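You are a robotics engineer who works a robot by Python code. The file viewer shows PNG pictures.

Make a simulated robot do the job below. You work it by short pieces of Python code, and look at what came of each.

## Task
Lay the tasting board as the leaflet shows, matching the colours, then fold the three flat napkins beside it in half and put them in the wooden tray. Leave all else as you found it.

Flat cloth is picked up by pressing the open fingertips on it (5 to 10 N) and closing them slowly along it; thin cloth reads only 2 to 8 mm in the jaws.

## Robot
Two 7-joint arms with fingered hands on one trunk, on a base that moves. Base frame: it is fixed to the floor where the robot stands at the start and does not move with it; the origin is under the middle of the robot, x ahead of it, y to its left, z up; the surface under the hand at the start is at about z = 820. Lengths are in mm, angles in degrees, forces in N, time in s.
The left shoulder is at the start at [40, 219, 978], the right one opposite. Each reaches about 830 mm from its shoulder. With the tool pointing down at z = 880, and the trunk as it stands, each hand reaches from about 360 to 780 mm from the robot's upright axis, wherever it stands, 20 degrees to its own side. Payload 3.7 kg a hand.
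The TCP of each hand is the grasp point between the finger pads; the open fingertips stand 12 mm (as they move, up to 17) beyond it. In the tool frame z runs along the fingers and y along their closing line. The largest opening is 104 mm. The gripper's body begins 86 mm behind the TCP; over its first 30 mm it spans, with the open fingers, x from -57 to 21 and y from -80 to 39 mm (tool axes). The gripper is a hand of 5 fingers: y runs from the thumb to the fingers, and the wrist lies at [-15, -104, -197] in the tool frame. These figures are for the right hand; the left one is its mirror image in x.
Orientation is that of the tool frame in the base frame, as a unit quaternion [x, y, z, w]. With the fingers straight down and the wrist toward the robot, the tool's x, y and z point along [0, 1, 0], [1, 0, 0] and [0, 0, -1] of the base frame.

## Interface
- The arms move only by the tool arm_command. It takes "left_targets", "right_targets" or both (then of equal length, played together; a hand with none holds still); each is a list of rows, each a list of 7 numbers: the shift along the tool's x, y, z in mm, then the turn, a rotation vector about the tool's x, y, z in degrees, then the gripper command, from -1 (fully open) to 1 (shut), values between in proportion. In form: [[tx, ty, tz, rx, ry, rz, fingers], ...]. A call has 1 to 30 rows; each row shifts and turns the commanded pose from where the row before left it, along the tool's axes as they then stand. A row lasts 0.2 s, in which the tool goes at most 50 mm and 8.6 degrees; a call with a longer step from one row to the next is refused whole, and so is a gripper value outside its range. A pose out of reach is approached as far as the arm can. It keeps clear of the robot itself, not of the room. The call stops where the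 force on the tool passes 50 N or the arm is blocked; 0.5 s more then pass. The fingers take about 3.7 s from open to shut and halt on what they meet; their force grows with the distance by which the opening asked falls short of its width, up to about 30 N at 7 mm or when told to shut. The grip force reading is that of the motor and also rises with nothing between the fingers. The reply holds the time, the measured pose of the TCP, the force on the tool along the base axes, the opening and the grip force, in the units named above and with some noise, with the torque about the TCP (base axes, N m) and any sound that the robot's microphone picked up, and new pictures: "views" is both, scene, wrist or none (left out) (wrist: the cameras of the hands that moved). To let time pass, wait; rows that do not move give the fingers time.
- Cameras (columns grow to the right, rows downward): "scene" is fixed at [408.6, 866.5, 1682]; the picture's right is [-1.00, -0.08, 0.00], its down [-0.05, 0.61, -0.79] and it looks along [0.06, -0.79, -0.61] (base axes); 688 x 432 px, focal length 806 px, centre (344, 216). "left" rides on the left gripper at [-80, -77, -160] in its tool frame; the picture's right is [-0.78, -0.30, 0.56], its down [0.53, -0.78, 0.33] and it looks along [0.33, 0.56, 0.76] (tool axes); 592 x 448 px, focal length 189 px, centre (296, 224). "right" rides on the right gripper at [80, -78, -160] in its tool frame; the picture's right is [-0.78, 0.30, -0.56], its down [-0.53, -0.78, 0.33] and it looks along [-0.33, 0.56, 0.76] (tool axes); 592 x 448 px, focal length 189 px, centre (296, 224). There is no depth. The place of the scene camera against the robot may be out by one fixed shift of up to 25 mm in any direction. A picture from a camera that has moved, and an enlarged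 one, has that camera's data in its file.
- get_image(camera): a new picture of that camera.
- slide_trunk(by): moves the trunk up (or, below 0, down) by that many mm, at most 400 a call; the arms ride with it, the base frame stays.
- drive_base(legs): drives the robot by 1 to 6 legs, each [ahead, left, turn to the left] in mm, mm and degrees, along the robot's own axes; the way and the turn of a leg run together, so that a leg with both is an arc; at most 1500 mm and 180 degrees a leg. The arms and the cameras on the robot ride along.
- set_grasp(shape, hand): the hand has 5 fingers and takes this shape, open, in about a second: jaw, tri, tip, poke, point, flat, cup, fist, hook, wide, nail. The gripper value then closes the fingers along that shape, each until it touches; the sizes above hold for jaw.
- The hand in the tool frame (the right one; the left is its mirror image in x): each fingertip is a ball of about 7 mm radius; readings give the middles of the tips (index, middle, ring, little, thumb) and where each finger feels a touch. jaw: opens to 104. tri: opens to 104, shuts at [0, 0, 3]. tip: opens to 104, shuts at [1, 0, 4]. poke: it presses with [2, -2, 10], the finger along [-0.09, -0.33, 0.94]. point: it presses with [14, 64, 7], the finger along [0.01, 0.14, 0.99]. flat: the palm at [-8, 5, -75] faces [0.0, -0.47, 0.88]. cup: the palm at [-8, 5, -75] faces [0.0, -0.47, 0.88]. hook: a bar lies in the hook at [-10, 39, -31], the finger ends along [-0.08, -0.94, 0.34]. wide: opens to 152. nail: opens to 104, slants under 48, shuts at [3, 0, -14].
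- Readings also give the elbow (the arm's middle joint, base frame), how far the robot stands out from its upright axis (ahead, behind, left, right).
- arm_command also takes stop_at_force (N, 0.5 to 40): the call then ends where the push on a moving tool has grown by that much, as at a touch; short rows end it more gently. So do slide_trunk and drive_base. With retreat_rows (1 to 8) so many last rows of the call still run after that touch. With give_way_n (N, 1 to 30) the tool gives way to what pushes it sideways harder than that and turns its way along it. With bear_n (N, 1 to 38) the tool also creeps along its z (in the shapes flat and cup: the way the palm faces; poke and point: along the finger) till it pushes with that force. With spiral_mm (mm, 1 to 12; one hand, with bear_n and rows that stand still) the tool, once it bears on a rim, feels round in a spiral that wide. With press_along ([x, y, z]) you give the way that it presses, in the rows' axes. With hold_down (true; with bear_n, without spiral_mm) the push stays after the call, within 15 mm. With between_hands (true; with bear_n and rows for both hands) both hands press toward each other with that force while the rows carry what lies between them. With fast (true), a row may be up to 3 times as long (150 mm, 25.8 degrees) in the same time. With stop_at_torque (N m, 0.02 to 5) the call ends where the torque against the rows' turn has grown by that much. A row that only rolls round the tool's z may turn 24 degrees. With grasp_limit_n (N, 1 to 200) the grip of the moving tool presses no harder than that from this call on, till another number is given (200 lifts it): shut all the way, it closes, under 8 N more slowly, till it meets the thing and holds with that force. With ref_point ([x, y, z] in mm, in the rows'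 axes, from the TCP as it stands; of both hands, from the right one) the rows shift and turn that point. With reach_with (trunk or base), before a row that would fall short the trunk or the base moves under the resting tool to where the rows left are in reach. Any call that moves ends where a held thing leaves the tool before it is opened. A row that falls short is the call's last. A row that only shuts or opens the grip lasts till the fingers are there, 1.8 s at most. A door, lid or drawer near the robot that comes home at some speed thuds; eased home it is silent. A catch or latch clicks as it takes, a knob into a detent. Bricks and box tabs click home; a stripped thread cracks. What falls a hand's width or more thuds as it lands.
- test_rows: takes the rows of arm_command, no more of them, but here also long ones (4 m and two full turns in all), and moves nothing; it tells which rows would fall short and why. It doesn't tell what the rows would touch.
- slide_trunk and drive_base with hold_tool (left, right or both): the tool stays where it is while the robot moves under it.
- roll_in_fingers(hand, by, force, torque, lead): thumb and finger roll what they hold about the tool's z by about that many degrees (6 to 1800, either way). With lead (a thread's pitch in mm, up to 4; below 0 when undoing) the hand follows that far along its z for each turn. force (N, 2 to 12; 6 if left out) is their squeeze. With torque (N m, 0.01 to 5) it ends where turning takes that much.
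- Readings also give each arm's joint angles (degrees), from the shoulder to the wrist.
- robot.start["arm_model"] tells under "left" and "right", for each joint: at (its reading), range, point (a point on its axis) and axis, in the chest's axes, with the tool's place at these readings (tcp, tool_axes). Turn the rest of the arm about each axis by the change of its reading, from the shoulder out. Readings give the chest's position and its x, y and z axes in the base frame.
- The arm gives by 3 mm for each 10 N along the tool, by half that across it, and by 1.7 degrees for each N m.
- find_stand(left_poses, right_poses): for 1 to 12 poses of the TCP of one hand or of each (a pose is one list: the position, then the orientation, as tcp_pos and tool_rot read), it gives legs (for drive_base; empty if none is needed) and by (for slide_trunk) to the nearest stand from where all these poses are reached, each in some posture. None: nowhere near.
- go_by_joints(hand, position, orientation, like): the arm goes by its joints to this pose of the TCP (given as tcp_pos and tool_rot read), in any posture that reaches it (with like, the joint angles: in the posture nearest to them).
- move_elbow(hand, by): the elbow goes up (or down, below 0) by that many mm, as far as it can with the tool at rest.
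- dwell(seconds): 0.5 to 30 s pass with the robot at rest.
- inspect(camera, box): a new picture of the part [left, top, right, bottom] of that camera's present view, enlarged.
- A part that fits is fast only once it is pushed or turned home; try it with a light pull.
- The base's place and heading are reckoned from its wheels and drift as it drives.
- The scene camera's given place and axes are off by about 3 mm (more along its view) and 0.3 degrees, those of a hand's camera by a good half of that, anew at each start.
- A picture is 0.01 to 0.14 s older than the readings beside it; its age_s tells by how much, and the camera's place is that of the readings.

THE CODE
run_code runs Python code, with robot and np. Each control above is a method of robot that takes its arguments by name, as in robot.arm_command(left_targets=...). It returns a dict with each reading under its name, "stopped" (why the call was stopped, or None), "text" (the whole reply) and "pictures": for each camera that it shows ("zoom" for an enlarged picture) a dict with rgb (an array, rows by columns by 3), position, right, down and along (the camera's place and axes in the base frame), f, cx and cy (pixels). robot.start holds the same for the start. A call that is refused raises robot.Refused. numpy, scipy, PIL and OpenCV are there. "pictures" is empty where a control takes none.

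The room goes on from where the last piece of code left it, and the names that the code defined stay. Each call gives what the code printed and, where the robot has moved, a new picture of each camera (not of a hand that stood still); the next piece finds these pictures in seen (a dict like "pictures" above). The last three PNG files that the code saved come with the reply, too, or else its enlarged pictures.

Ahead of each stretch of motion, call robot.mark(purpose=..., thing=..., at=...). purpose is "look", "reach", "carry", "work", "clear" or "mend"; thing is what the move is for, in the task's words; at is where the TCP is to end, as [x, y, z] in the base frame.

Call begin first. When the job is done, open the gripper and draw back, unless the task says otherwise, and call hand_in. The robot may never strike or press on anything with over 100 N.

Request:
begin()

```text
The code runs in /workdir/runs/start0.
time_s: 0.0
left_tcp_pos: [516.5, -19.5, 1002.2]
left_tool_rot: [0.706, 0.708, 0.005, 0.001]
left_force: [0.0, 0.0, 0.0]
left_ft_torque: [0.0, 0.0, 0.0]
left_finger_gap: 103.5
left_gripper_force: 0.0
left_shape: jaw
left_fingertips: [[-5.9, 58.2, 3.0], [10.8, 59.0, 4.3], [28.0, 59.8, 0.9], [43.5, 57.2, -18.9], [0.2, -59.8, 1.4]]
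left_joint angles: [111.8, 11.1, -77.2, 82.5, -106.7, 97.5, -111.3]
left_elbow: [331.1, 260.9, 1099.0]
right_tcp_pos: [307.3, -388.0, 1021.1]
right_tool_rot: [0.708, 0.706, 0.001, 0.0]
right_force: [0.0, 0.0, 0.0]
right_ft_torque: [0.0, 0.0, 0.0]
right_finger_gap: 103.8
right_gripper_force: 0.1
right_shape: jaw
right_fingertips: [[6.2, 57.9, 3.3], [-10.9, 59.2, 4.7], [-28.1, 58.8, -0.2], [-43.5, 56.1, -18.2], [-0.3, -59.4, 1.8]]
right_joint angles: [40.9, 98.4, 9.9, 119.5, 104.0, -97.7, 30.9]
right_elbow: [22.0, -531.9, 1029.0]
trunk travel left (down, up): [-215.0, 256.0]
robot x, y, heading: [0.5, -1.1, -0.0]
stands out: [590.0, 430.0, 330.0, 600.0]
chest position: [0.4, -2.0, 977.8]
chest axes: [[1.0, 0.0, -0.0005], [0.0, 1.0, 0.002], [0.0005, -0.002, 1.0]]
at 0 s; pictures: scene, right, left
```

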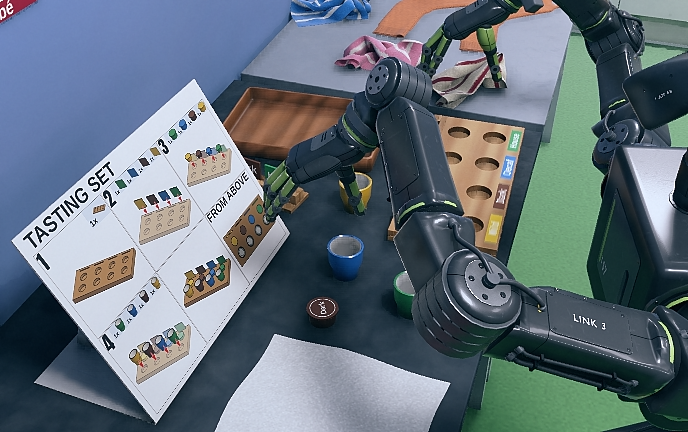

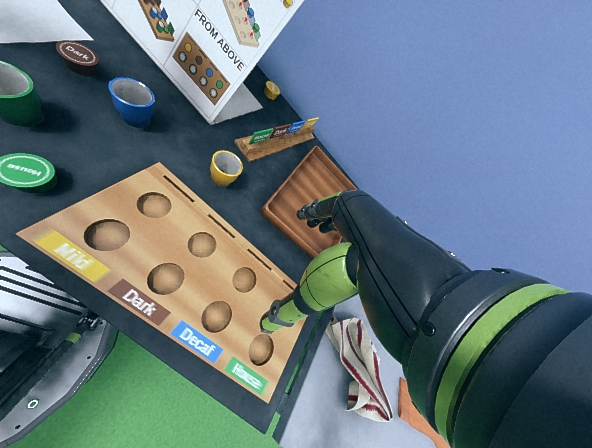

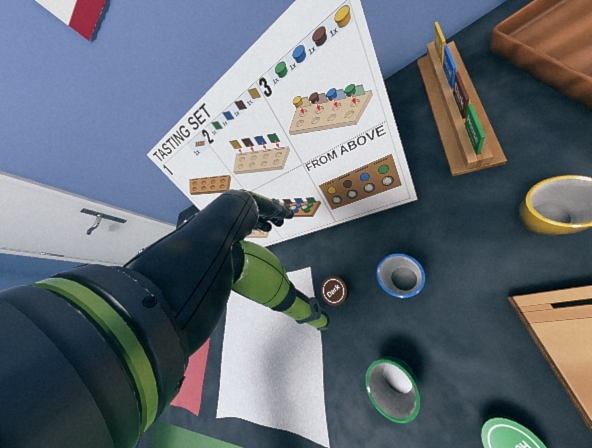

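```python
import numpy as np, cv2
from PIL import Image
print(robot.start.keys())
for k,v in robot.start['pictures'].items():
    print(k,{a:b for a,b in v.items() if a!='rgb'})
print(robot.start['arm_model'])
def save(p,name,scale=1):
    im=Image.fromarray(p['rgb'] if isinstance(p,dict) else p)
    if scale!=1: im=im.resize((int(im.width*scale),int(im.height*scale)),Image.LANCZOS)
    im.save(name)
r=robot.inspect(camera='scene',box=[0,70,300,430]); print(r['text']); z1=r['pictures']['zoom']; print(z1['rgb'].shape,{a:b for a,b in z1.items() if a!='rgb'})
r=robot.inspect(camera='scene',box=[100,70,300,260]); z2=r['pictures']['zoom']
r=robot.inspect(camera='left',box=[220,0,420,240]); z3=r['pictures']['zoom']
```

```text
dict_keys(['stopped', 'text', 'time_s', 'left_tcp_pos', 'left_tool_rot', 'left_force', 'left_ft_torque', 'left_finger_gap', 'left_gripper_force', 'left_shape', 'left_fingertips', 'left_joint angles', 'left_elbow', 'right_tcp_pos', 'right_tool_rot', 'right_force', 'right_ft_torque', 'right_finger_gap', 'right_gripper_force', 'right_shape', 'right_fingertips', 'right_joint angles', 'right_elbow', 'trunk travel left (down, up)', 'robot x, y, heading', 'stands out', 'chest position', 'chest axes', 'pictures', 'arm_model'])
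scene {'position': array([ 408.6,  866.5, 1682. ]), 'right': array([-0.9968, -0.0802,  0.    ]), 'down': array([-0.049 ,  0.6092, -0.7915]), 'along': array([ 0.0635, -0.789 , -0.6111]), 'f': 806.1, 'cx': 344.0, 'cy': 216.0, 'age_s': 0.094}
right {'position': array([ 230.1, -307.9, 1181. ]), 'right': array([ 0.2931, -0.7762,  0.5581]), 'down': array([-0.777 , -0.5335, -0.3341]), 'along': array([ 0.5571, -0.3357, -0.7595]), 'f': 188.7, 'cx': 296.0, 'cy': 224.0, 'age_s': 0.034}
left {'position': array([ 437.7,  -99.6, 1160.3]), 'right': array([-0.2886, -0.775 , -0.5622]), 'down': array([-0.7757,  0.5335, -0.3371]), 'along': array([ 0.5611,  0.3388, -0.7552]), 'f': 188.7, 'cx': 296.0, 'cy': 224.0, 'age_s': 0.036}
{'left': {'at': [111.79, 11.06, -77.23, 82.52, -106.75, 97.5, -111.3], 'range': [[-66.0, 170.0], [-23.0, 147.0], [-147.0, 147.0], [2.0, 144.0], [-164.0, 164.0], [-115.0, 115.0], [-172.0, 172.0]], 'point': [[39.5, 152.5, 0.3], [39.5, 221.1, 0.2], [126.2, 239.4, 34.9], [330.3, 263.0, 121.3], [367.8, 182.8, 158.0], [409.5, -1.1, 222.0], [443.0, -0.9, 178.4]], 'axis': [[0.0, -1.0, 0.002], [-0.3717, 0.0018, 0.9284], [-0.9111, -0.1926, -0.3644], [0.4019, -0.2187, -0.8892], [-0.2093, 0.9234, -0.3217], [0.7378, 0.3651, 0.5677], [-0.6089, -0.0031, 0.7933]], 'slides': [False, False, False, False, False, False, False], 'tcp': [515.7, -15.4, 25.7], 'tool_axes': [[-0.0034, 1.0, 0.0012], [1.0, 0.0034, 0.0089], [0.0088, 0.0013, -1.0]]}, 'right': {'at': [40.93, 98.35, 9.88, 119.46, 104.0, -97.7, 30.89], 'range': [[-66.0, 170.0], [-23.0, 147.0], [-147.0, 147.0], [2.0, 144.0], [-164.0, 164.0], [-115.0, 115.0], [-172.0, 172.0]], 'point': [[39.5, -148.7, 0.9], [39.5, -217.2, 1.0], [30.5, -311.4, 11.7], [22.0, -530.5, 51.9], [82.5, -499.7, 119.5], [201.5, -398.3, 242.7], [234.8, -398.5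, 198.9]], 'axis': [[0.0, -1.0, 0.002], [-0.7551, -0.0013, -0.6556], [-0.0952, -0.9892, 0.1116], [-0.7686, 0.1443, 0.6233], [0.5977, 0.5094, 0.6191], [0.4073, -0.858, 0.3128], [0.6042, -0.0037, -0.7968]], 'slides': [False, False, False, False, False, False, False], 'tcp': [306.6, -384.1, 45.8], 'tool_axes': [[0.002, 1.0, -0.0031], [1.0, -0.002, 0.003], [0.003, -0.0031, -1.0]]}}
1.20 times; it has an f, cx and cy of its own
(432, 688, 3) {'position': array([ 408.6,  866.5, 1682. ]), 'right': array([-0.9968, -0.0802,  0.    ]), 'down': array([-0.049 ,  0.6092, -0.7915]), 'along': array([ 0.0635, -0.789 , -0.6111]), 'f': 967.3, 'cx': 412.8, 'cy': 175.2, 'age_s': 0.094}
at 0 s; pictures: 002_zoom.png, 003_zoom.png, 004_zoom.png
```

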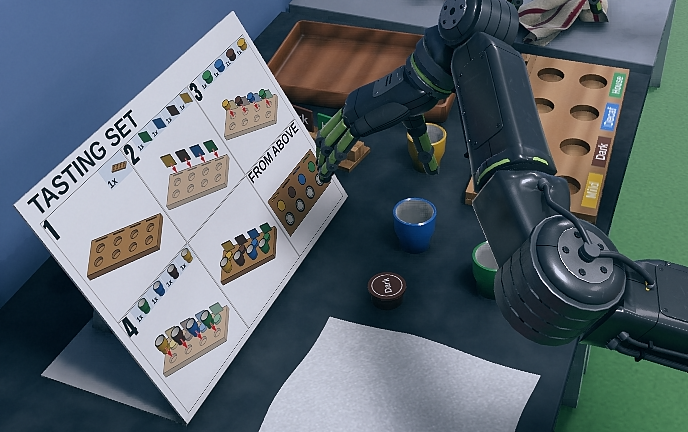

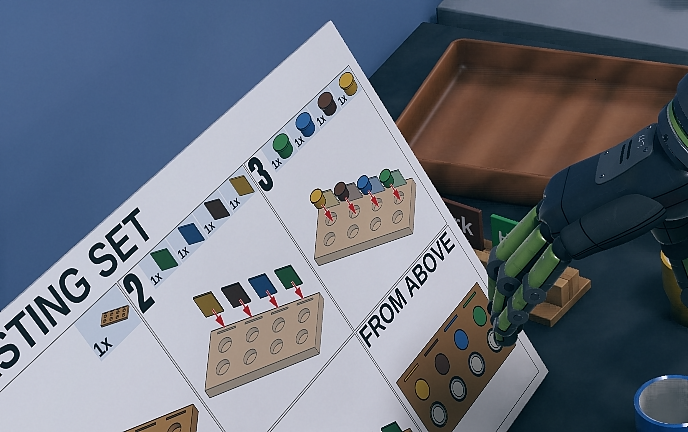

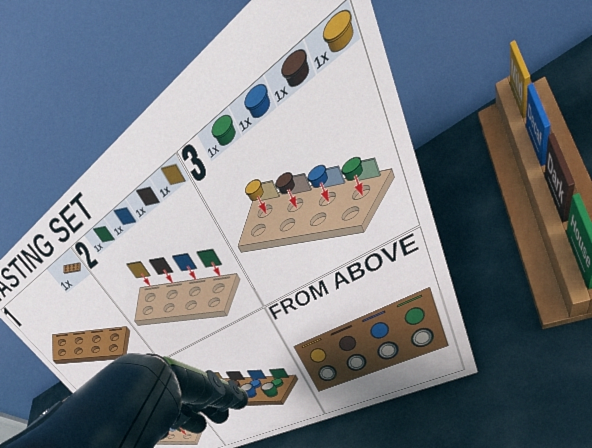

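```python
r=robot.inspect(camera='scene',box=[90,240,260,400])
r=robot.inspect(camera='left',box=[300,110,420,220])
r=robot.inspect(camera='right',box=[180,60,360,220])
```

```text
at 0 s; pictures: 005_zoom.png, 006_zoom.png, 007_zoom.png
```

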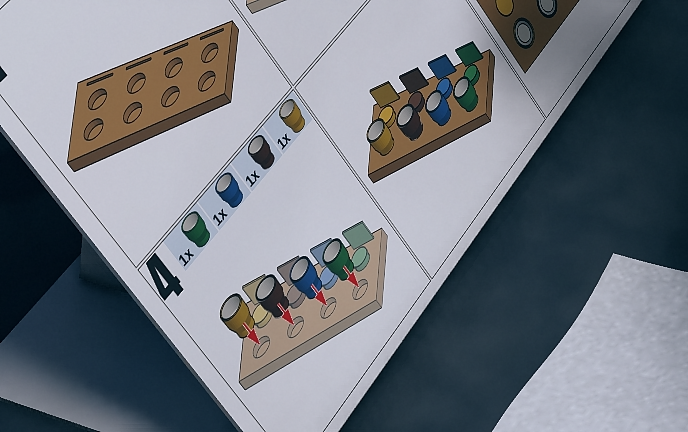

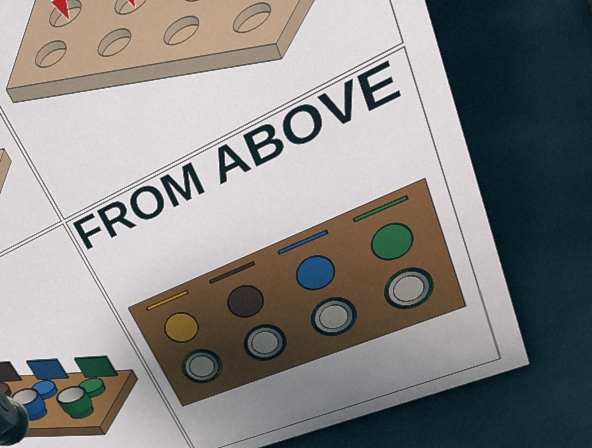

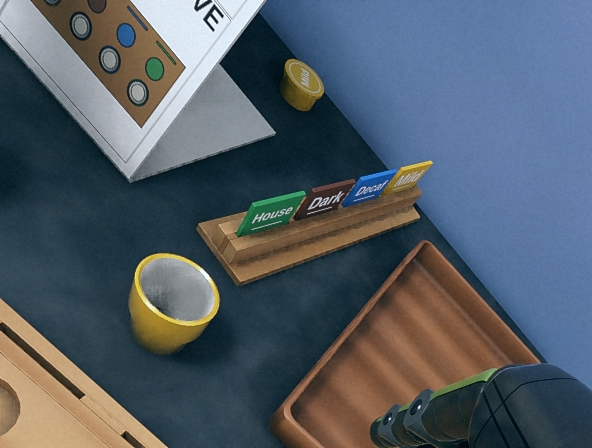

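```python
r=robot.inspect(camera='right',box=[0,140,340,420])
r=robot.inspect(camera='right',box=[0,0,240,200])
r=robot.inspect(camera='scene',box=[270,0,580,190])
```

```text
at 0 s; pictures: 008_zoom.png, 009_zoom.png, 010_zoom.png
```

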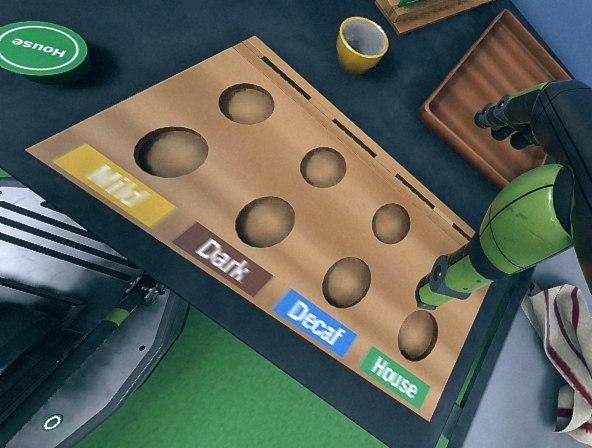

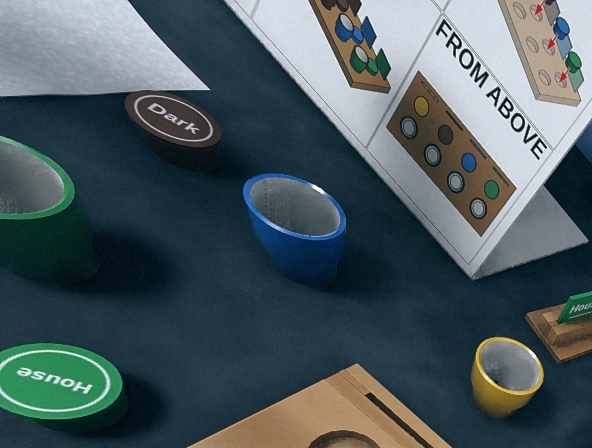

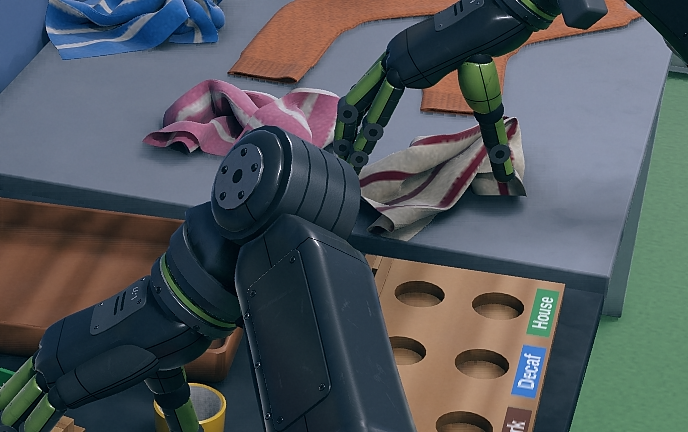

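```python
from scipy.spatial.transform import Rotation as Rot
S0=robot.start['pictures']
def ray(p,u,v):
    d=p['along']+p['right']*(u-p['cx'])/p['f']+p['down']*(v-p['cy'])/p['f']
    return np.array(p['position'],float), d/np.linalg.norm(d)
def onz(p,u,v,z):
    o,d=ray(p,u,v); t=(z-o[2])/d[2]; return o+t*d
def proj(p,X):
    d=np.array(X,float)-p['position']
    return np.array([p['cx']+p['f']*(d@p['right'])/(d@p['along']), p['cy']+p['f']*(d@p['down'])/(d@p['along'])])
def tri(*obs):
    A=np.zeros((3,3));b=np.zeros(3);R=[]
    for p,u,v in obs:
        o,d=ray(p,u,v);M=np.eye(3)-np.outer(d,d);A+=M;b+=M@o;R.append((o,M))
    X=np.linalg.solve(A,b)
    return X,[float(np.linalg.norm(M@(X-o))) for o,M in R]
def topview(p,z,x0,x1,y0,y1,s=1.0,grid=50,name=None):
    # image up = +x, left = +y
    H=int((x1-x0)*s);W=int((y1-y0)*s)
    xs=x1-(np.arange(H)+.5)/s; ys=y1-(np.arange(W)+.5)/s
    X,Y=np.meshgrid(xs,ys,indexing='ij')
    D=np.stack([X,Y,np.full_like(X,z)],-1)-p['position']
    a=D@p['along']; ok=a>1
    a=np.where(ok,a,1)
    U=p['cx']+p['f']*(D@p['right'])/a; V=p['cy']+p['f']*(D@p['down'])/a
    U[~ok]=-10
    im=cv2.remap(p['rgb'],(U-.5).astype(np.float32),(V-.5).astype(np.float32),cv2.INTER_CUBIC)
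    im=np.ascontiguousarray(im)
    if grid:
        ov=im.copy()
        for x in np.arange(np.ceil(x0/grid)*grid,x1,grid):
            r=int((x1-x)*s); cv2.line(ov,(0,r),(W,r),(255,255,0),1)
        for y in np.arange(np.ceil(y0/grid)*grid,y1,grid):
            c=int((y1-y)*s); cv2.line(ov,(c,0),(c,H),(255,255,0),1)
        im=cv2.addWeighted(ov,.35,im,.65,0)
        for x in np.arange(np.ceil(x0/grid)*grid,x1,grid):
            r=int((x1-x)*s); cv2.putText(im,str(int(x)),(2,r-2),0,.38,(255,255,0),1)
        for y in np.arange(np.ceil(y0/grid)*grid,y1,grid):
            c=int((y1-y)*s); cv2.putText(im,str(int(y)),(c+2,10),0,.38,(255,255,0),1)
    if name: Image.fromarray(im).save(name)
    return im
topview(S0['scene'],820,150,950,-600,600,0.9,100,'t_scene.png')
topview(S0['left'],820,150,950,-500,900,0.8,100,'t_left.png')
topview(S0['right'],820,150,950,-600,600,0.9,100,'t_right.png');
```

```text
at 0 s; pictures: t_scene.png, t_left.png, t_right.png
```

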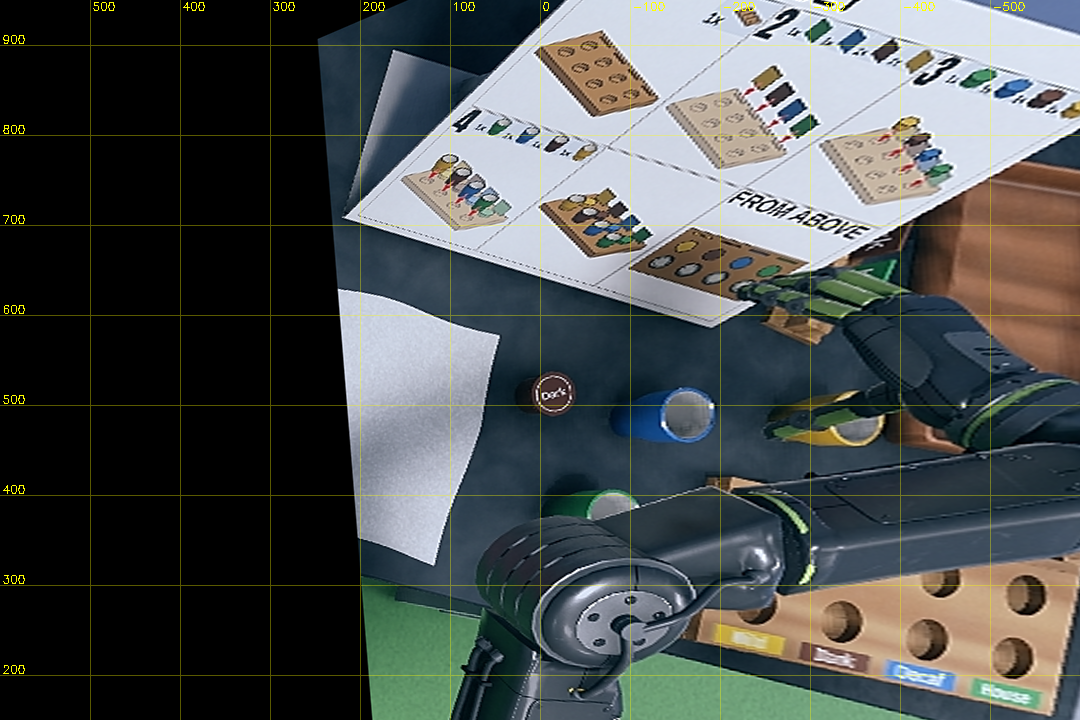

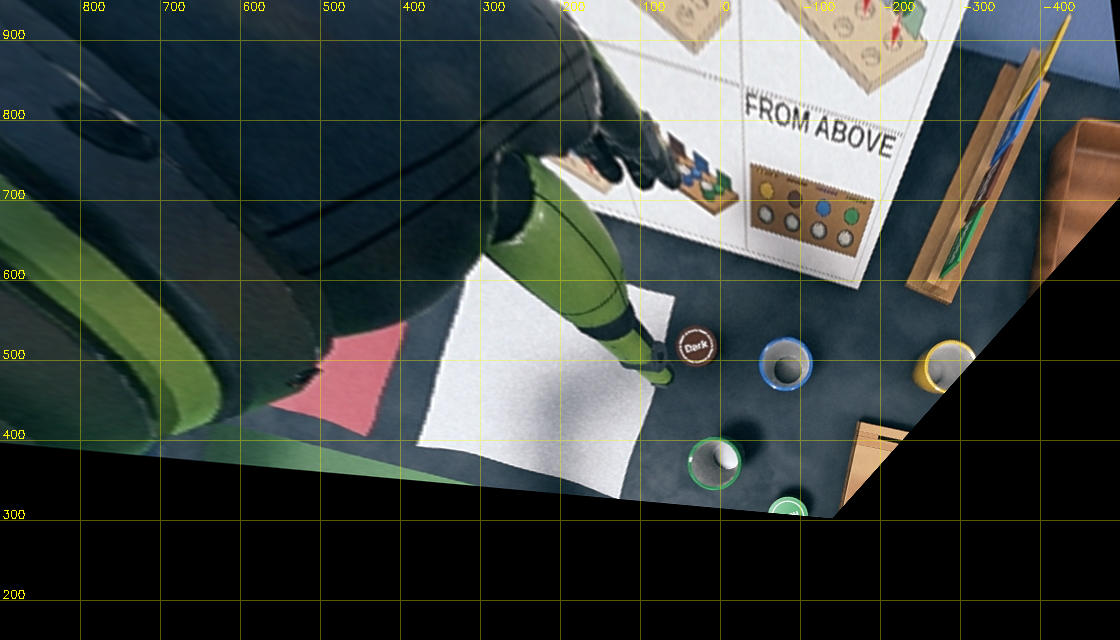

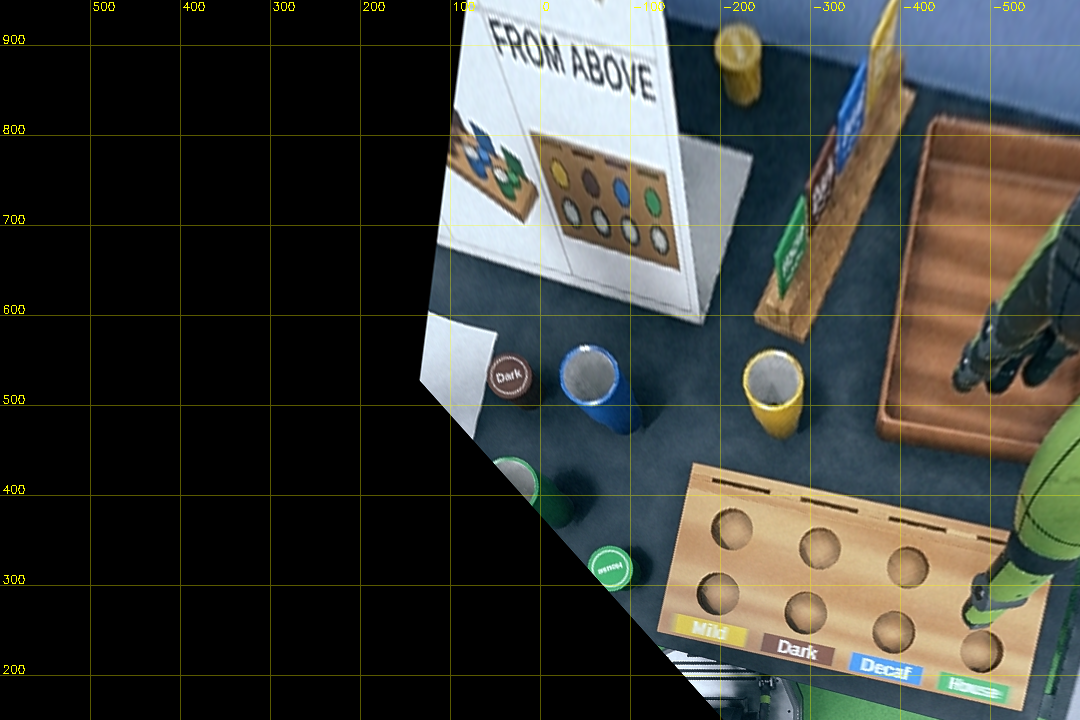

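```python
r=robot.inspect(camera='left',box=[340,240,540,440])
r=robot.inspect(camera='left',box=[90,300,290,448])
r=robot.inspect(camera='scene',box=[0,280,200,430])
```

```text
at 0 s; pictures: 011_zoom.png, 012_zoom.png, 013_zoom.png
```

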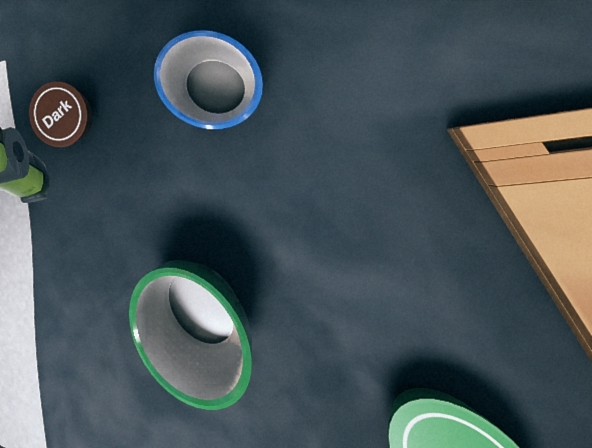

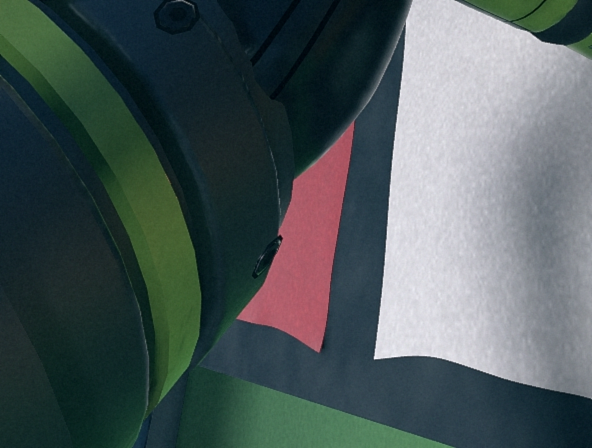

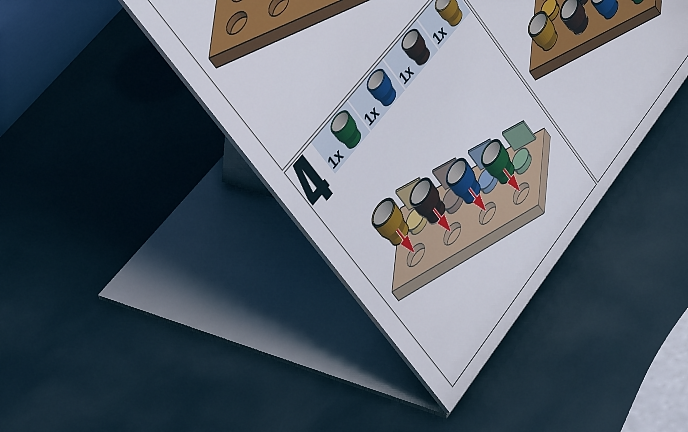

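```python
r=robot.inspect(camera='left',box=[400,0,592,200])
r=robot.inspect(camera='right',box=[225,100,335,180])
r=robot.inspect(camera='scene',box=[200,70,400,220])
```

```text
at 0 s; pictures: 014_zoom.png, 015_zoom.png, 016_zoom.png
```

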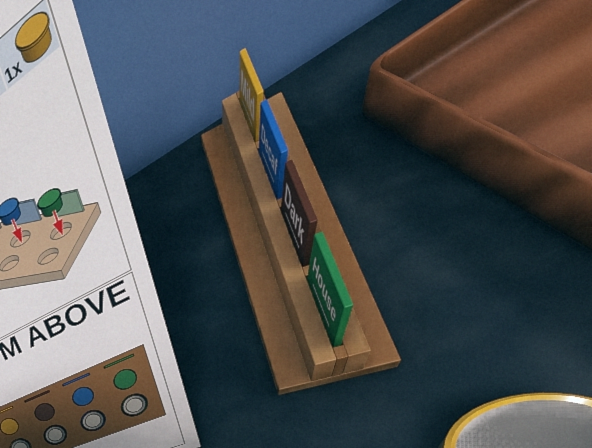

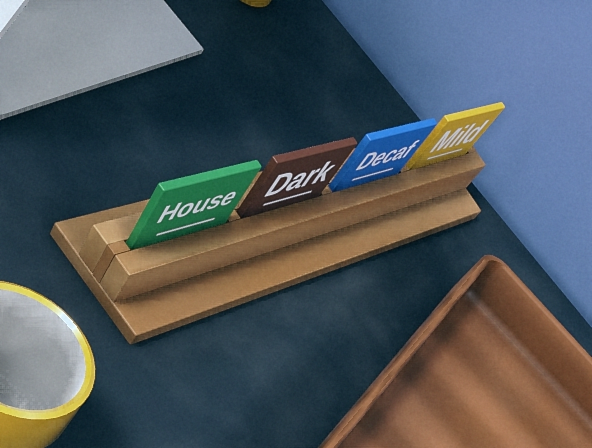

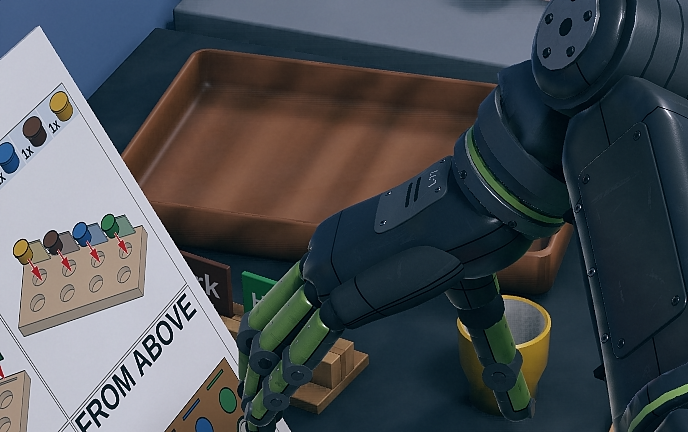

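```python
Z={}
def zoom(cam,box,key=None):
    r=robot.inspect(camera=cam,box=[int(b) for b in box]); p=r['pictures']['zoom']
    if key: Z[key]=p
    return p
zoom('right',[145,100,245,175],'r1')
zoom('left',[405,130,515,212],'l1')
zoom('scene',[255,170,405,265],'s1');
```

```text
at 0 s; pictures: 017_zoom.png, 018_zoom.png, 019_zoom.png
```

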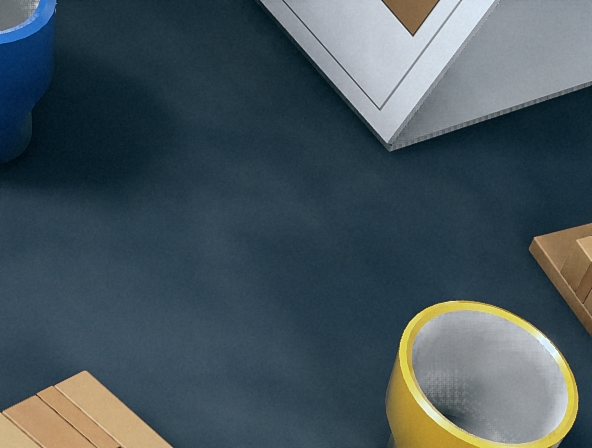

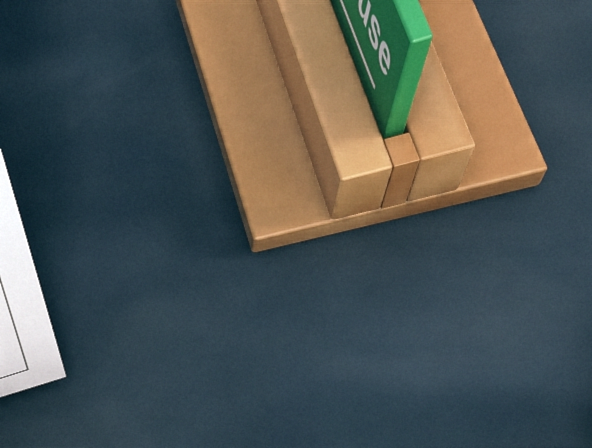

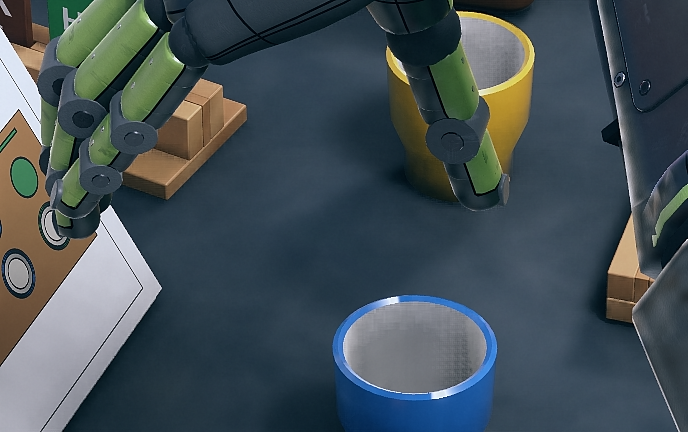

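```python
np.set_printoptions(precision=1,suppress=True)
pts={'leaf_corner':((387,144),(66,376),(162,288)),
'leaf_line':((380,110),(28,370),(143,288)),
'holder_c1_top':((533,238),(252,238),(166,185))}
for k,(a,b,c) in pts.items():
    X,e=tri((Z['r1'],*a),(Z['l1'],*b)); 
    o,d=ray(Z['s1'],*c); off=(X-o)-d*((X-o)@d)
    X2,e2=tri((Z['r1'],*a),(Z['s1'],*c));X3,e3=tri((Z['l1'],*b),(Z['s1'],*c))
    print(k,X,e,'scene off',off,X2,X3)
zoom('left',[490,260,592,337],'l2')
zoom('right',[0,140,180,270],'r2')
zoom('right',[230,110,330,170],'r3');
```

```text
leaf_corner [ 593.8 -175.4  814.6] [2.6231821239994257, 2.6231821239996074] scene off [  8.8   9.7 -10.1] [ 584.2 -181.3  827.5] [ 581.8 -168.7  837.8]
leaf_line [ 599.5 -167.4  821. ] [2.8611868214772485, 2.861186821477172] scene off [ 8.7  9.6 -9.9] [ 590.  -173.6  833.5] [ 587.4 -161.3  843.3]
holder_c1_top [ 600.9 -236.4  816.2] [2.009180491199401, 2.009180491199283] scene off [  9.3   9.4 -10.3] [ 590.1 -240.2  830.1] [ 587.6 -224.8  842.2]
at 0 s; pictures: 020_zoom.png, 021_zoom.png, 022_zoom.png
```

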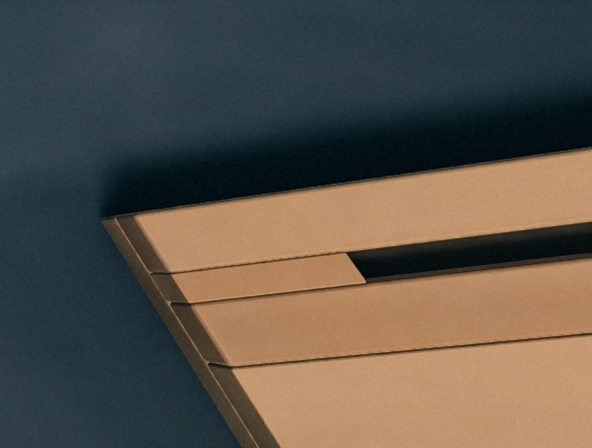

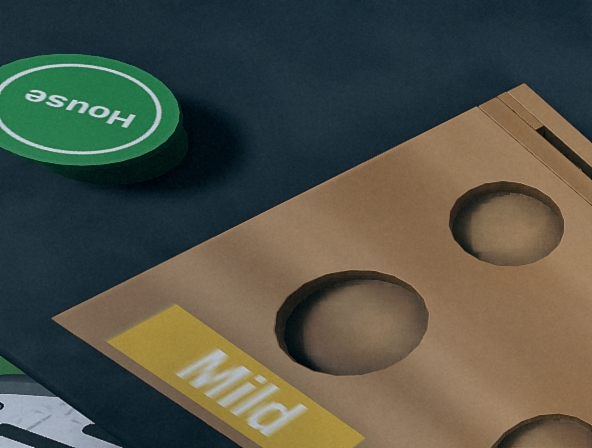

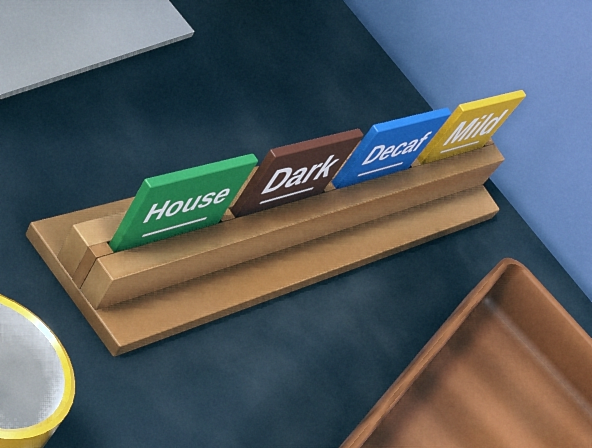

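```python
print('board corner',tri((Z['l2'],132,214),(Z['r2'],526,84)), tri((Z['l2'],132,214),(Z['r1'],86,371)))
print('slot far',tri((Z['l2'],348,253),(Z['r2'],543,126)))
print('slot near',tri((Z['l2'],366,284),(Z['r2'],535,131)))
print('holder c2',tri((Z['l1'],547,169),(Z['r3'],113,346)))
print('green top near',tri((Z['l1'],422,37),(Z['r3'],149,182)))
zoom('left',[415,10,515,160],'l3')
zoom('left',[355,240,445,308],'l4')
zoom('right',[50,30,170,130],'r4');
```

```text
board corner (array([ 424.9, -175.2,  835. ]), [2.8476782909153737, 2.8476782909152636]) (array([ 424.7, -174.9,  835.2]), [2.583201985882025, 2.5832019858818542])
slot far (array([ 409. , -195.4,  835.7]), [2.27689703108037, 2.2768970310803627])
slot near (array([ 404.2, -194.2,  835.1]), [2.504256770248319, 2.5042567702484377])
holder c2 (array([ 572.9, -290.5,  818.2]), [1.0420540747328464, 1.0420540747329203])
green top near (array([ 596.1, -268.7,  875.7]), [2.2729964990523586, 2.2729964990524074])
at 0 s; pictures: 023_zoom.png, 024_zoom.png, 025_zoom.png
```

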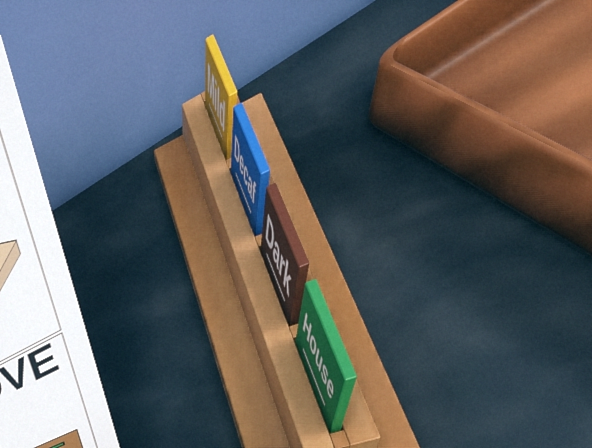

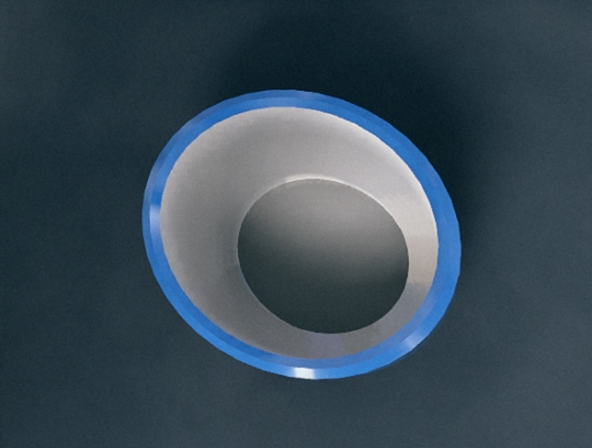

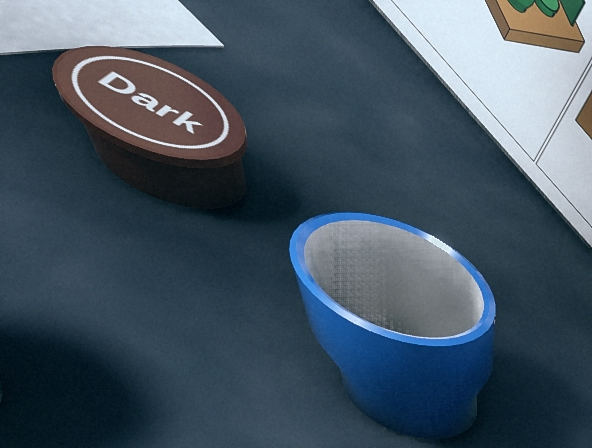

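```python
cl={'green':((349,378),(313,282)),'dark':((305,264),(273,185)),'blue':((267,169),(238,105)),'yellow':((235,96),(210,37))}
cr={'green':((148,181),(255,157)),'dark':((275,151),(360,131)),'blue':((375,125),(447,109)),'yellow':((460,105),(523,92))}
cards={}
for k in cl:
    a,e=tri((Z['l3'],*cl[k][0]),(Z['r3'],*cr[k][0]));b,e2=tri((Z['l3'],*cl[k][1]),(Z['r3'],*cr[k][1]))
    cards[k]=(a,b);print(k,a,b,np.round(e[0],1),np.round(e2[0],1),'len',np.linalg.norm(b-a).round(1),'ang',np.degrees(np.arctan2(*(b-a)[[1,0]])).round(1),(a+b)/2)
def circ(p,pts,z):
    P=np.array([onz(p,u,v,z)[:2] for u,v in pts])
    A=np.c_[2*P,np.ones(len(P))];s=np.linalg.lstsq(A,(P**2).sum(1),rcond=None)[0]
    r=np.sqrt(s[2]+s[0]**2+s[1]**2)
    return s[:2],r,np.std(np.linalg.norm(P-s[:2],axis=1))
bl=[(142,220),(280,89),(461,260),(320,380),(190,122),(415,150),(420,350),(190,325)]
br=[(290,248),(345,212),(495,312),(435,346),(430,230),(340,322)]
bs=[(332,347),(412,296),(497,347),(415,400)]
for z in (865,870,875,880):
    print(z,circ(Z['l4'],bl,z),circ(Z['r4'],br,z),circ(Z['s1'],bs,z))
topview(S0['right'],835,150,460,-580,-120,2,20,'t_right.png');
```

```text
green [ 596.3 -268.2  875.5] [ 650.6 -293.9  875.6] 2.3 2.2 len 60.0 ang -25.3 [ 623.5 -281.   875.5]
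dark [ 662.1 -298.8  875.9] [ 717.  -323.7  875.7] 2.3 1.6 len 60.3 ang -24.4 [ 689.6 -311.3  875.8]
blue [ 727.3 -328.   877.1] [ 784.4 -353.3  875.3] 1.2 1.1 len 62.5 ang -24.0 [ 755.8 -340.6  876.2]
yellow [ 792.5 -357.4  876.2] [ 852.5 -384.5  874.6] 1.9 1.0 len 65.9 ang -24.2 [ 822.5 -370.9  875.4]
865 (array([487.3, -84.7]), np.float64(28.981717977531446), np.float64(0.3546022230101663)) (array([494.8, -86.1]), np.float64(29.637398600961), np.float64(1.2197443822622003)) (array([ 484.8, -110.3]), np.float64(28.455110863520876), np.float64(0.2384861954821021))
870 (array([486.5, -84.9]), np.float64(28.491001452346826), np.float64(0.3485981217064895)) (array([490.6, -89.6]), np.float64(29.168452420556296), np.float64(1.200444629378497)) (array([ 484.4, -104.3]), np.float64(28.280966978187013), np.float64(0.23702667164192504))
875 (array([485.6, -85.2]), np.float64(28.000284927161193), np.float64(0.3425940204027864)) (array([486.4, -93.2]), np.float64(28.69950624016446), np.float64(1.1811448764948311)) (array([483.9, -98.4]), np.float64(28.106823092854004), np.float64(0.2355671478017746))
880 (array([484.8, -85.4]), np.float64(27.509568401973553), np.float64(0.3365899190990999)) (array([482.2, -96.7]), np.float64(28.230560059773566), np.float64(1.1618451236111227)) (array([483.4, -92.4]), np.float64(27.932679207516486), np.float64(0.23410762396160714))
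at 0 s; pictures: t_right.png
```

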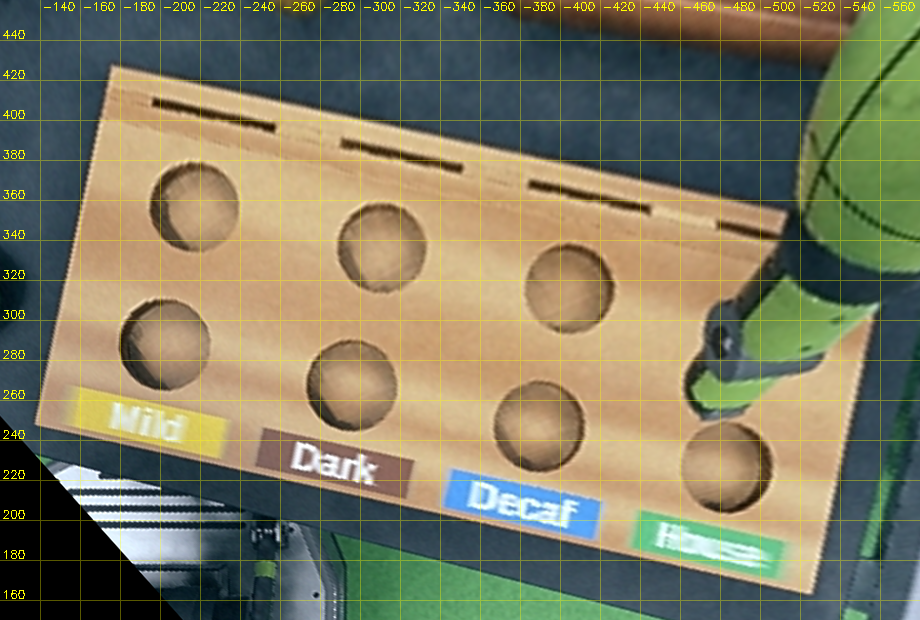

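```python
import math
ST=dict(robot.start)
def upd(r):
    global ST
    for k,v in r.items():
        if k not in('pictures','text'): ST[k]=v
    return r
def pose(h): return np.array(ST[h+'_tcp_pos'],float),Rot.from_quat(ST[h+'_tool_rot'])
R0=Rot.from_matrix(np.array([[0,1,0],[1,0,0],[0,0,-1.]]).T)
def ori(yaw=0,roll=0,pitch=0):
    # yaw about base z; roll about tool y; pitch about tool x
    return Rot.from_euler('z',yaw,degrees=True)*R0*Rot.from_euler('y',roll,degrees=True)*Rot.from_euler('x',pitch,degrees=True)
def rows_from(p,R,seq):
    rows=[]
    for q,Q,g in seq:
        q=np.array(q,float)
        rows.append([*map(float,R.inv().apply(q-p)),*map(float,np.degrees((R.inv()*Q).as_rotvec())),float(g)])
        p,R=q,Q
    return rows
def gcmd(gap): return float(np.clip(1-2*gap/104,-1,1))
# wall line from the right and left pictures
zt=811
print('wall',[onz(Z['r3'],u,v,zt) for u,v in[(345,0),(428,103),(591,302)]],[onz(Z['l3'],u,v,zt) for u,v in[(57,207),(372,0)]])
n=np.array([math.cos(math.radians(-12.3)),math.sin(math.radians(-12.3)),0]);t=np.array([-n[1],n[0],0])
print([onz(Z['r3'],u,v,zt)@n for u,v in[(345,0),(428,103),(591,302)]],[onz(Z['l3'],u,v,zt)@n for u,v in[(57,207),(372,0)]])
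print('edge',[onz(S0['right'],u,v,zt) for u,v in[(0,245),(135,337),(270,436)]],[onz(S0['right'],u,v,zt)@n for u,v in[(0,245),(135,337),(270,436)]])
for k,(a,b) in cards.items():
    c=(a+b)/2;c[2]=862
    for roll in (0,-25):
        Q=ori(65.5,roll)
        r=robot.find_stand(right_poses=[[*map(float,c),*map(float,Q.as_quat())]])
        print(k,roll,Q.apply([0,0,1]).round(2),r['text'][:200])
zoom('right',[0,230,200,400],'r5')
zoom('scene',[520,60,688,300],'s2')
zoom('scene',[420,280,660,432],'s3');
```

```text
wall [array([ 913.7, -281.4,  811. ]), array([ 893.6, -352. ,  811. ]), array([ 854.6, -498.2,  811. ])] [array([ 905.3, -299.4,  811. ]), array([ 857.1, -490.2,  811. ])]
[np.float64(952.7024615559808), np.float64(948.1288522344901), np.float64(941.1183855042578)] [np.float64(948.3169786166849), np.float64(941.9062237955777)]
edge [array([ 232.5, -125.9,  811. ]), array([ 189.3, -306.1,  811. ]), array([ 121.3, -560.8,  811. ])] [np.float64(253.98815918431558), np.float64(250.17093805881711), np.float64(238.00329092075566)]
green 0 [ 0.  0. -1.] legs: [[75.0, -75.0, 0.0]]
by: 0.0
green -25 [ 0.4 -0.2 -0.9] legs: [[0.0, -75.0, 0.0]]
by: 0.0
dark 0 [ 0.  0. -1.] legs: [[150.0, -75.0, 0.0]]
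by: 100.0
dark -25 [ 0.4 -0.2 -0.9] legs: [[75.0, -75.0, 0.0]]
by: 0.0
blue 0 [ 0.  0. -1.] legs: [[225.0, -150.0, 0.0]]
by: 200.0
blue -25 [ 0.4 -0.2 -0.9] legs: [[150.0, -75.0, 0.0]]
by: 100.0
yellow 0 [ 0.  0. -1.] legs: [[225.0, -75.0, 0.0], [0.0, 0.0, 15.0]]
by: 200.0
yellow -25 [ 0.4 -0.2 -0.9] legs: [[225.0, -75.0, 0.0]]
by: 200.0
at 0 s; pictures: scene, 034_zoom.png, 035_zoom.png, 036_zoom.png
```

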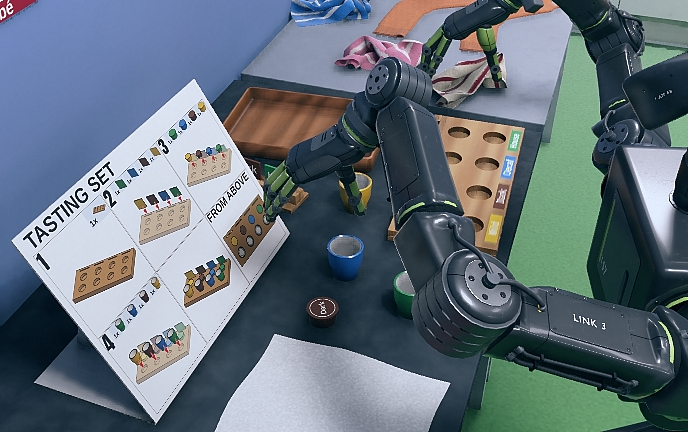

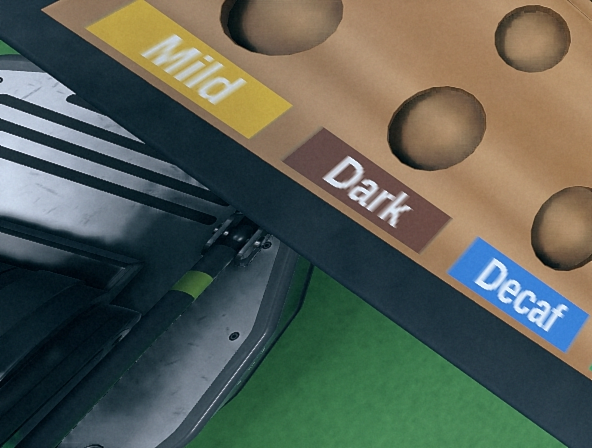

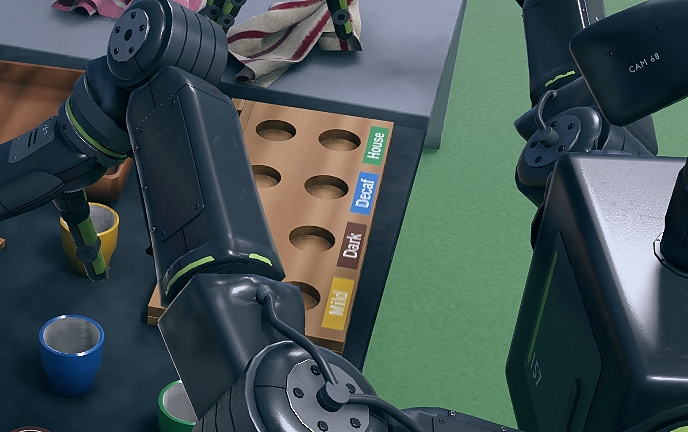

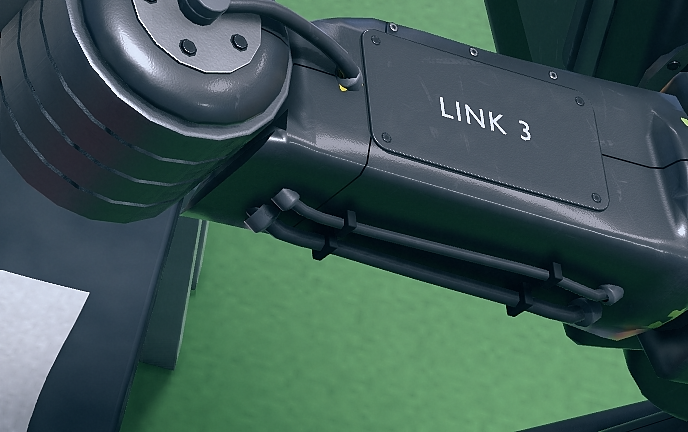

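```python
from scipy.optimize import least_squares
AM=robot.start['arm_model']
def fk(h,q,full=False):
    m=AM[h];Rm=np.eye(3);tm=np.zeros(3);P=[]
    for i in range(7):
        a=np.array(m['axis'][i]);a=a/np.linalg.norm(a);p=np.array(m['point'][i])
        P.append(Rm@p+tm)
        Ri=Rot.from_rotvec(a*math.radians(q[i]-m['at'][i])).as_matrix()
        tm=tm+Rm@(p-Ri@p);Rm=Rm@Ri
    tcp=Rm@np.array(m['tcp'])+tm;A=Rm@np.array(m['tool_axes']).T
    return (tcp,A,np.array(P)) if full else (tcp,A)
def ik(h,p,Q,base=(0,0,0),zc=978,q0=None,w=0.02):
    Rb=Rot.from_euler('z',base[2],degrees=True)
    pc=Rb.inv().apply(np.array(p,float)-[base[0],base[1],zc]);Qc=(Rb.inv()*Q).as_matrix()
    rg=np.array(AM[h]['range']);lo=rg[:,0]+3;hi=rg[:,1]-3
    if q0 is None:q0=np.array(AM[h]['at'])
    q0=np.clip(q0,lo+.1,hi-.1)
    def f(q):
        t_,A=fk(h,q)
        return np.r_[t_-pc,300*Rot.from_matrix(A.T@Qc).as_rotvec(),w*(q-q0)]
    s=least_squares(f,q0,bounds=(lo,hi),max_nfev=60)
    e=np.linalg.norm(f(s.x)[:6]);P=fk(h,s.x,True)[2]
    return s.x,e,Rb.apply(P)+[base[0],base[1],zc]
for h in('left','right'):
    P=fk(h,AM[h]['at'],True)[2];print(h,np.linalg.norm(P[3]-P[1]),np.linalg.norm(P[5]-P[3]),np.linalg.norm(P[6]-P[5]))
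TY=-14.7
n=np.array([math.cos(math.radians(TY)),math.sin(math.radians(TY)),0]);t=np.array([-n[1],n[0],0])
c=(cards['yellow'][0]+cards['yellow'][1])/2;c[2]=862
for roll in (0,-20,-35,-45):
  for hd in (-15,0,15):
    out=[]
    for bn in (100,150,200,250):
        b=n*bn+t*(-50)
        q,e,P=ik('right',c,ori(65.5,roll),(b[0],b[1],hd),1100)
        out.append(round(e,1))
    print(roll,hd,out,q)
print(onz(Z['s3'],178,366,0),onz(Z['s3'],143,362,0), onz(Z['s2'],440,148,0))
print([onz(Z['r5'],u,v,250) for u,v in[(312,265),(300,318),(190,440),(30,58)]])
for by in (0,):
    for pp in ([700,-100,870],[750,-100,870],[800,-100,870],[850,-100,870],[900,-100,870]):
        print(pp,robot.find_stand(right_poses=[pp+list(map(float,ori(0).as_quat()))])['text'].replace('\n',' '))
```

```text
left 317.78209515326694 293.5335415246442 54.98408860752354
right 317.8898394098182 293.43096291973006 55.02154123613768
0 -15 [np.float64(111.6), np.float64(71.1), np.float64(30.9), np.float64(0.1)] [ 74.6   7.4 -37.5  29.9  72.9 -84.5 -68.6]
0 0 [np.float64(67.0), np.float64(26.8), np.float64(0.1), np.float64(0.0)] [ 60.1  33.8 -33.   61.5  78.5 -86.5 -53.5]
0 15 [np.float64(28.7), np.float64(0.1), np.float64(0.0), np.float64(0.0)] [ 40.2  56.7 -18.7  78.5  86.5 -83.4 -47.1]
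-20 -15 [np.float64(59.7), np.float64(18.1), np.float64(0.1), np.float64(0.0)] [ 62.5  20.  -43.8  66.   68.9 -70.9 -58.8]
-20 0 [np.float64(13.7), np.float64(0.0), np.float64(0.0), np.float64(0.0)] [ 50.7  42.2 -34.6  84.6  70.5 -71.  -49.7]
-20 15 [np.float64(0.0), np.float64(0.0), np.float64(0.0), np.float64(0.0)] [ 26.5  65.8 -16.8  98.   78.3 -63.3 -43.7]
-35 -15 [np.float64(23.7), np.float64(0.1), np.float64(0.0), np.float64(0.0)] [ 56.9  26.2 -47.7  81.   59.9 -58.8 -55.1]
-35 0 [np.float64(0.1), np.float64(0.0), np.float64(0.0), np.float64(0.0)] [ 44.8  47.7 -37.6  96.9  59.6 -58.  -45.8]
-35 15 [np.float64(0.0), np.float64(0.0), np.float64(0.0), np.float64(0.0)] [ 17.1  73.4 -18.5 109.   64.  -46.3 -35. ]
-45 -15 [np.float64(2.6), np.float64(0.0), np.float64(0.0), np.float64(0.0)] [ 53.4  29.3 -50.   88.1  50.9 -50.5 -52.2]
-45 0 [np.float64(0.0), np.float64(0.0), np.float64(0.0), np.float64(0.0)] [ 40.3  49.9 -38.6 102.9  48.5 -50.3 -42.3]
-45 15 [np.float64(0.0), np.float64(0.0), np.float64(0.0), np.float64(0.0)] [ 11.2  76.5 -19.7 114.5  46.  -38.  -23.4]
[ 159.8 -514.2    0. ] [ 191.6 -516.2    0. ] [ -175.4 -1835.4     0. ]
[array([ 130.5, -248.8,  250. ]), array([  78.8, -274. ,  250. ]), array([ -40.9, -256. ,  250. ]), array([229.9, 118.4, 250. ])]
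[700, -100, 870] legs: [[75.0, 75.0, 0.0]] by: 0.0
[750, -100, 870] legs: [[75.0, 0.0, 0.0], [0.0, 0.0, 15.0]] by: 0.0
[800, -100, 870] legs: [[225.0, 75.0, 0.0]] by: 100.0
[850, -100, 870] legs: [[225.0, 75.0, 0.0]] by: 100.0
[900, -100, 870] legs: [[300.0, 75.0, 0.0]] by: 200.0
at 0 s; pictures: scene
```

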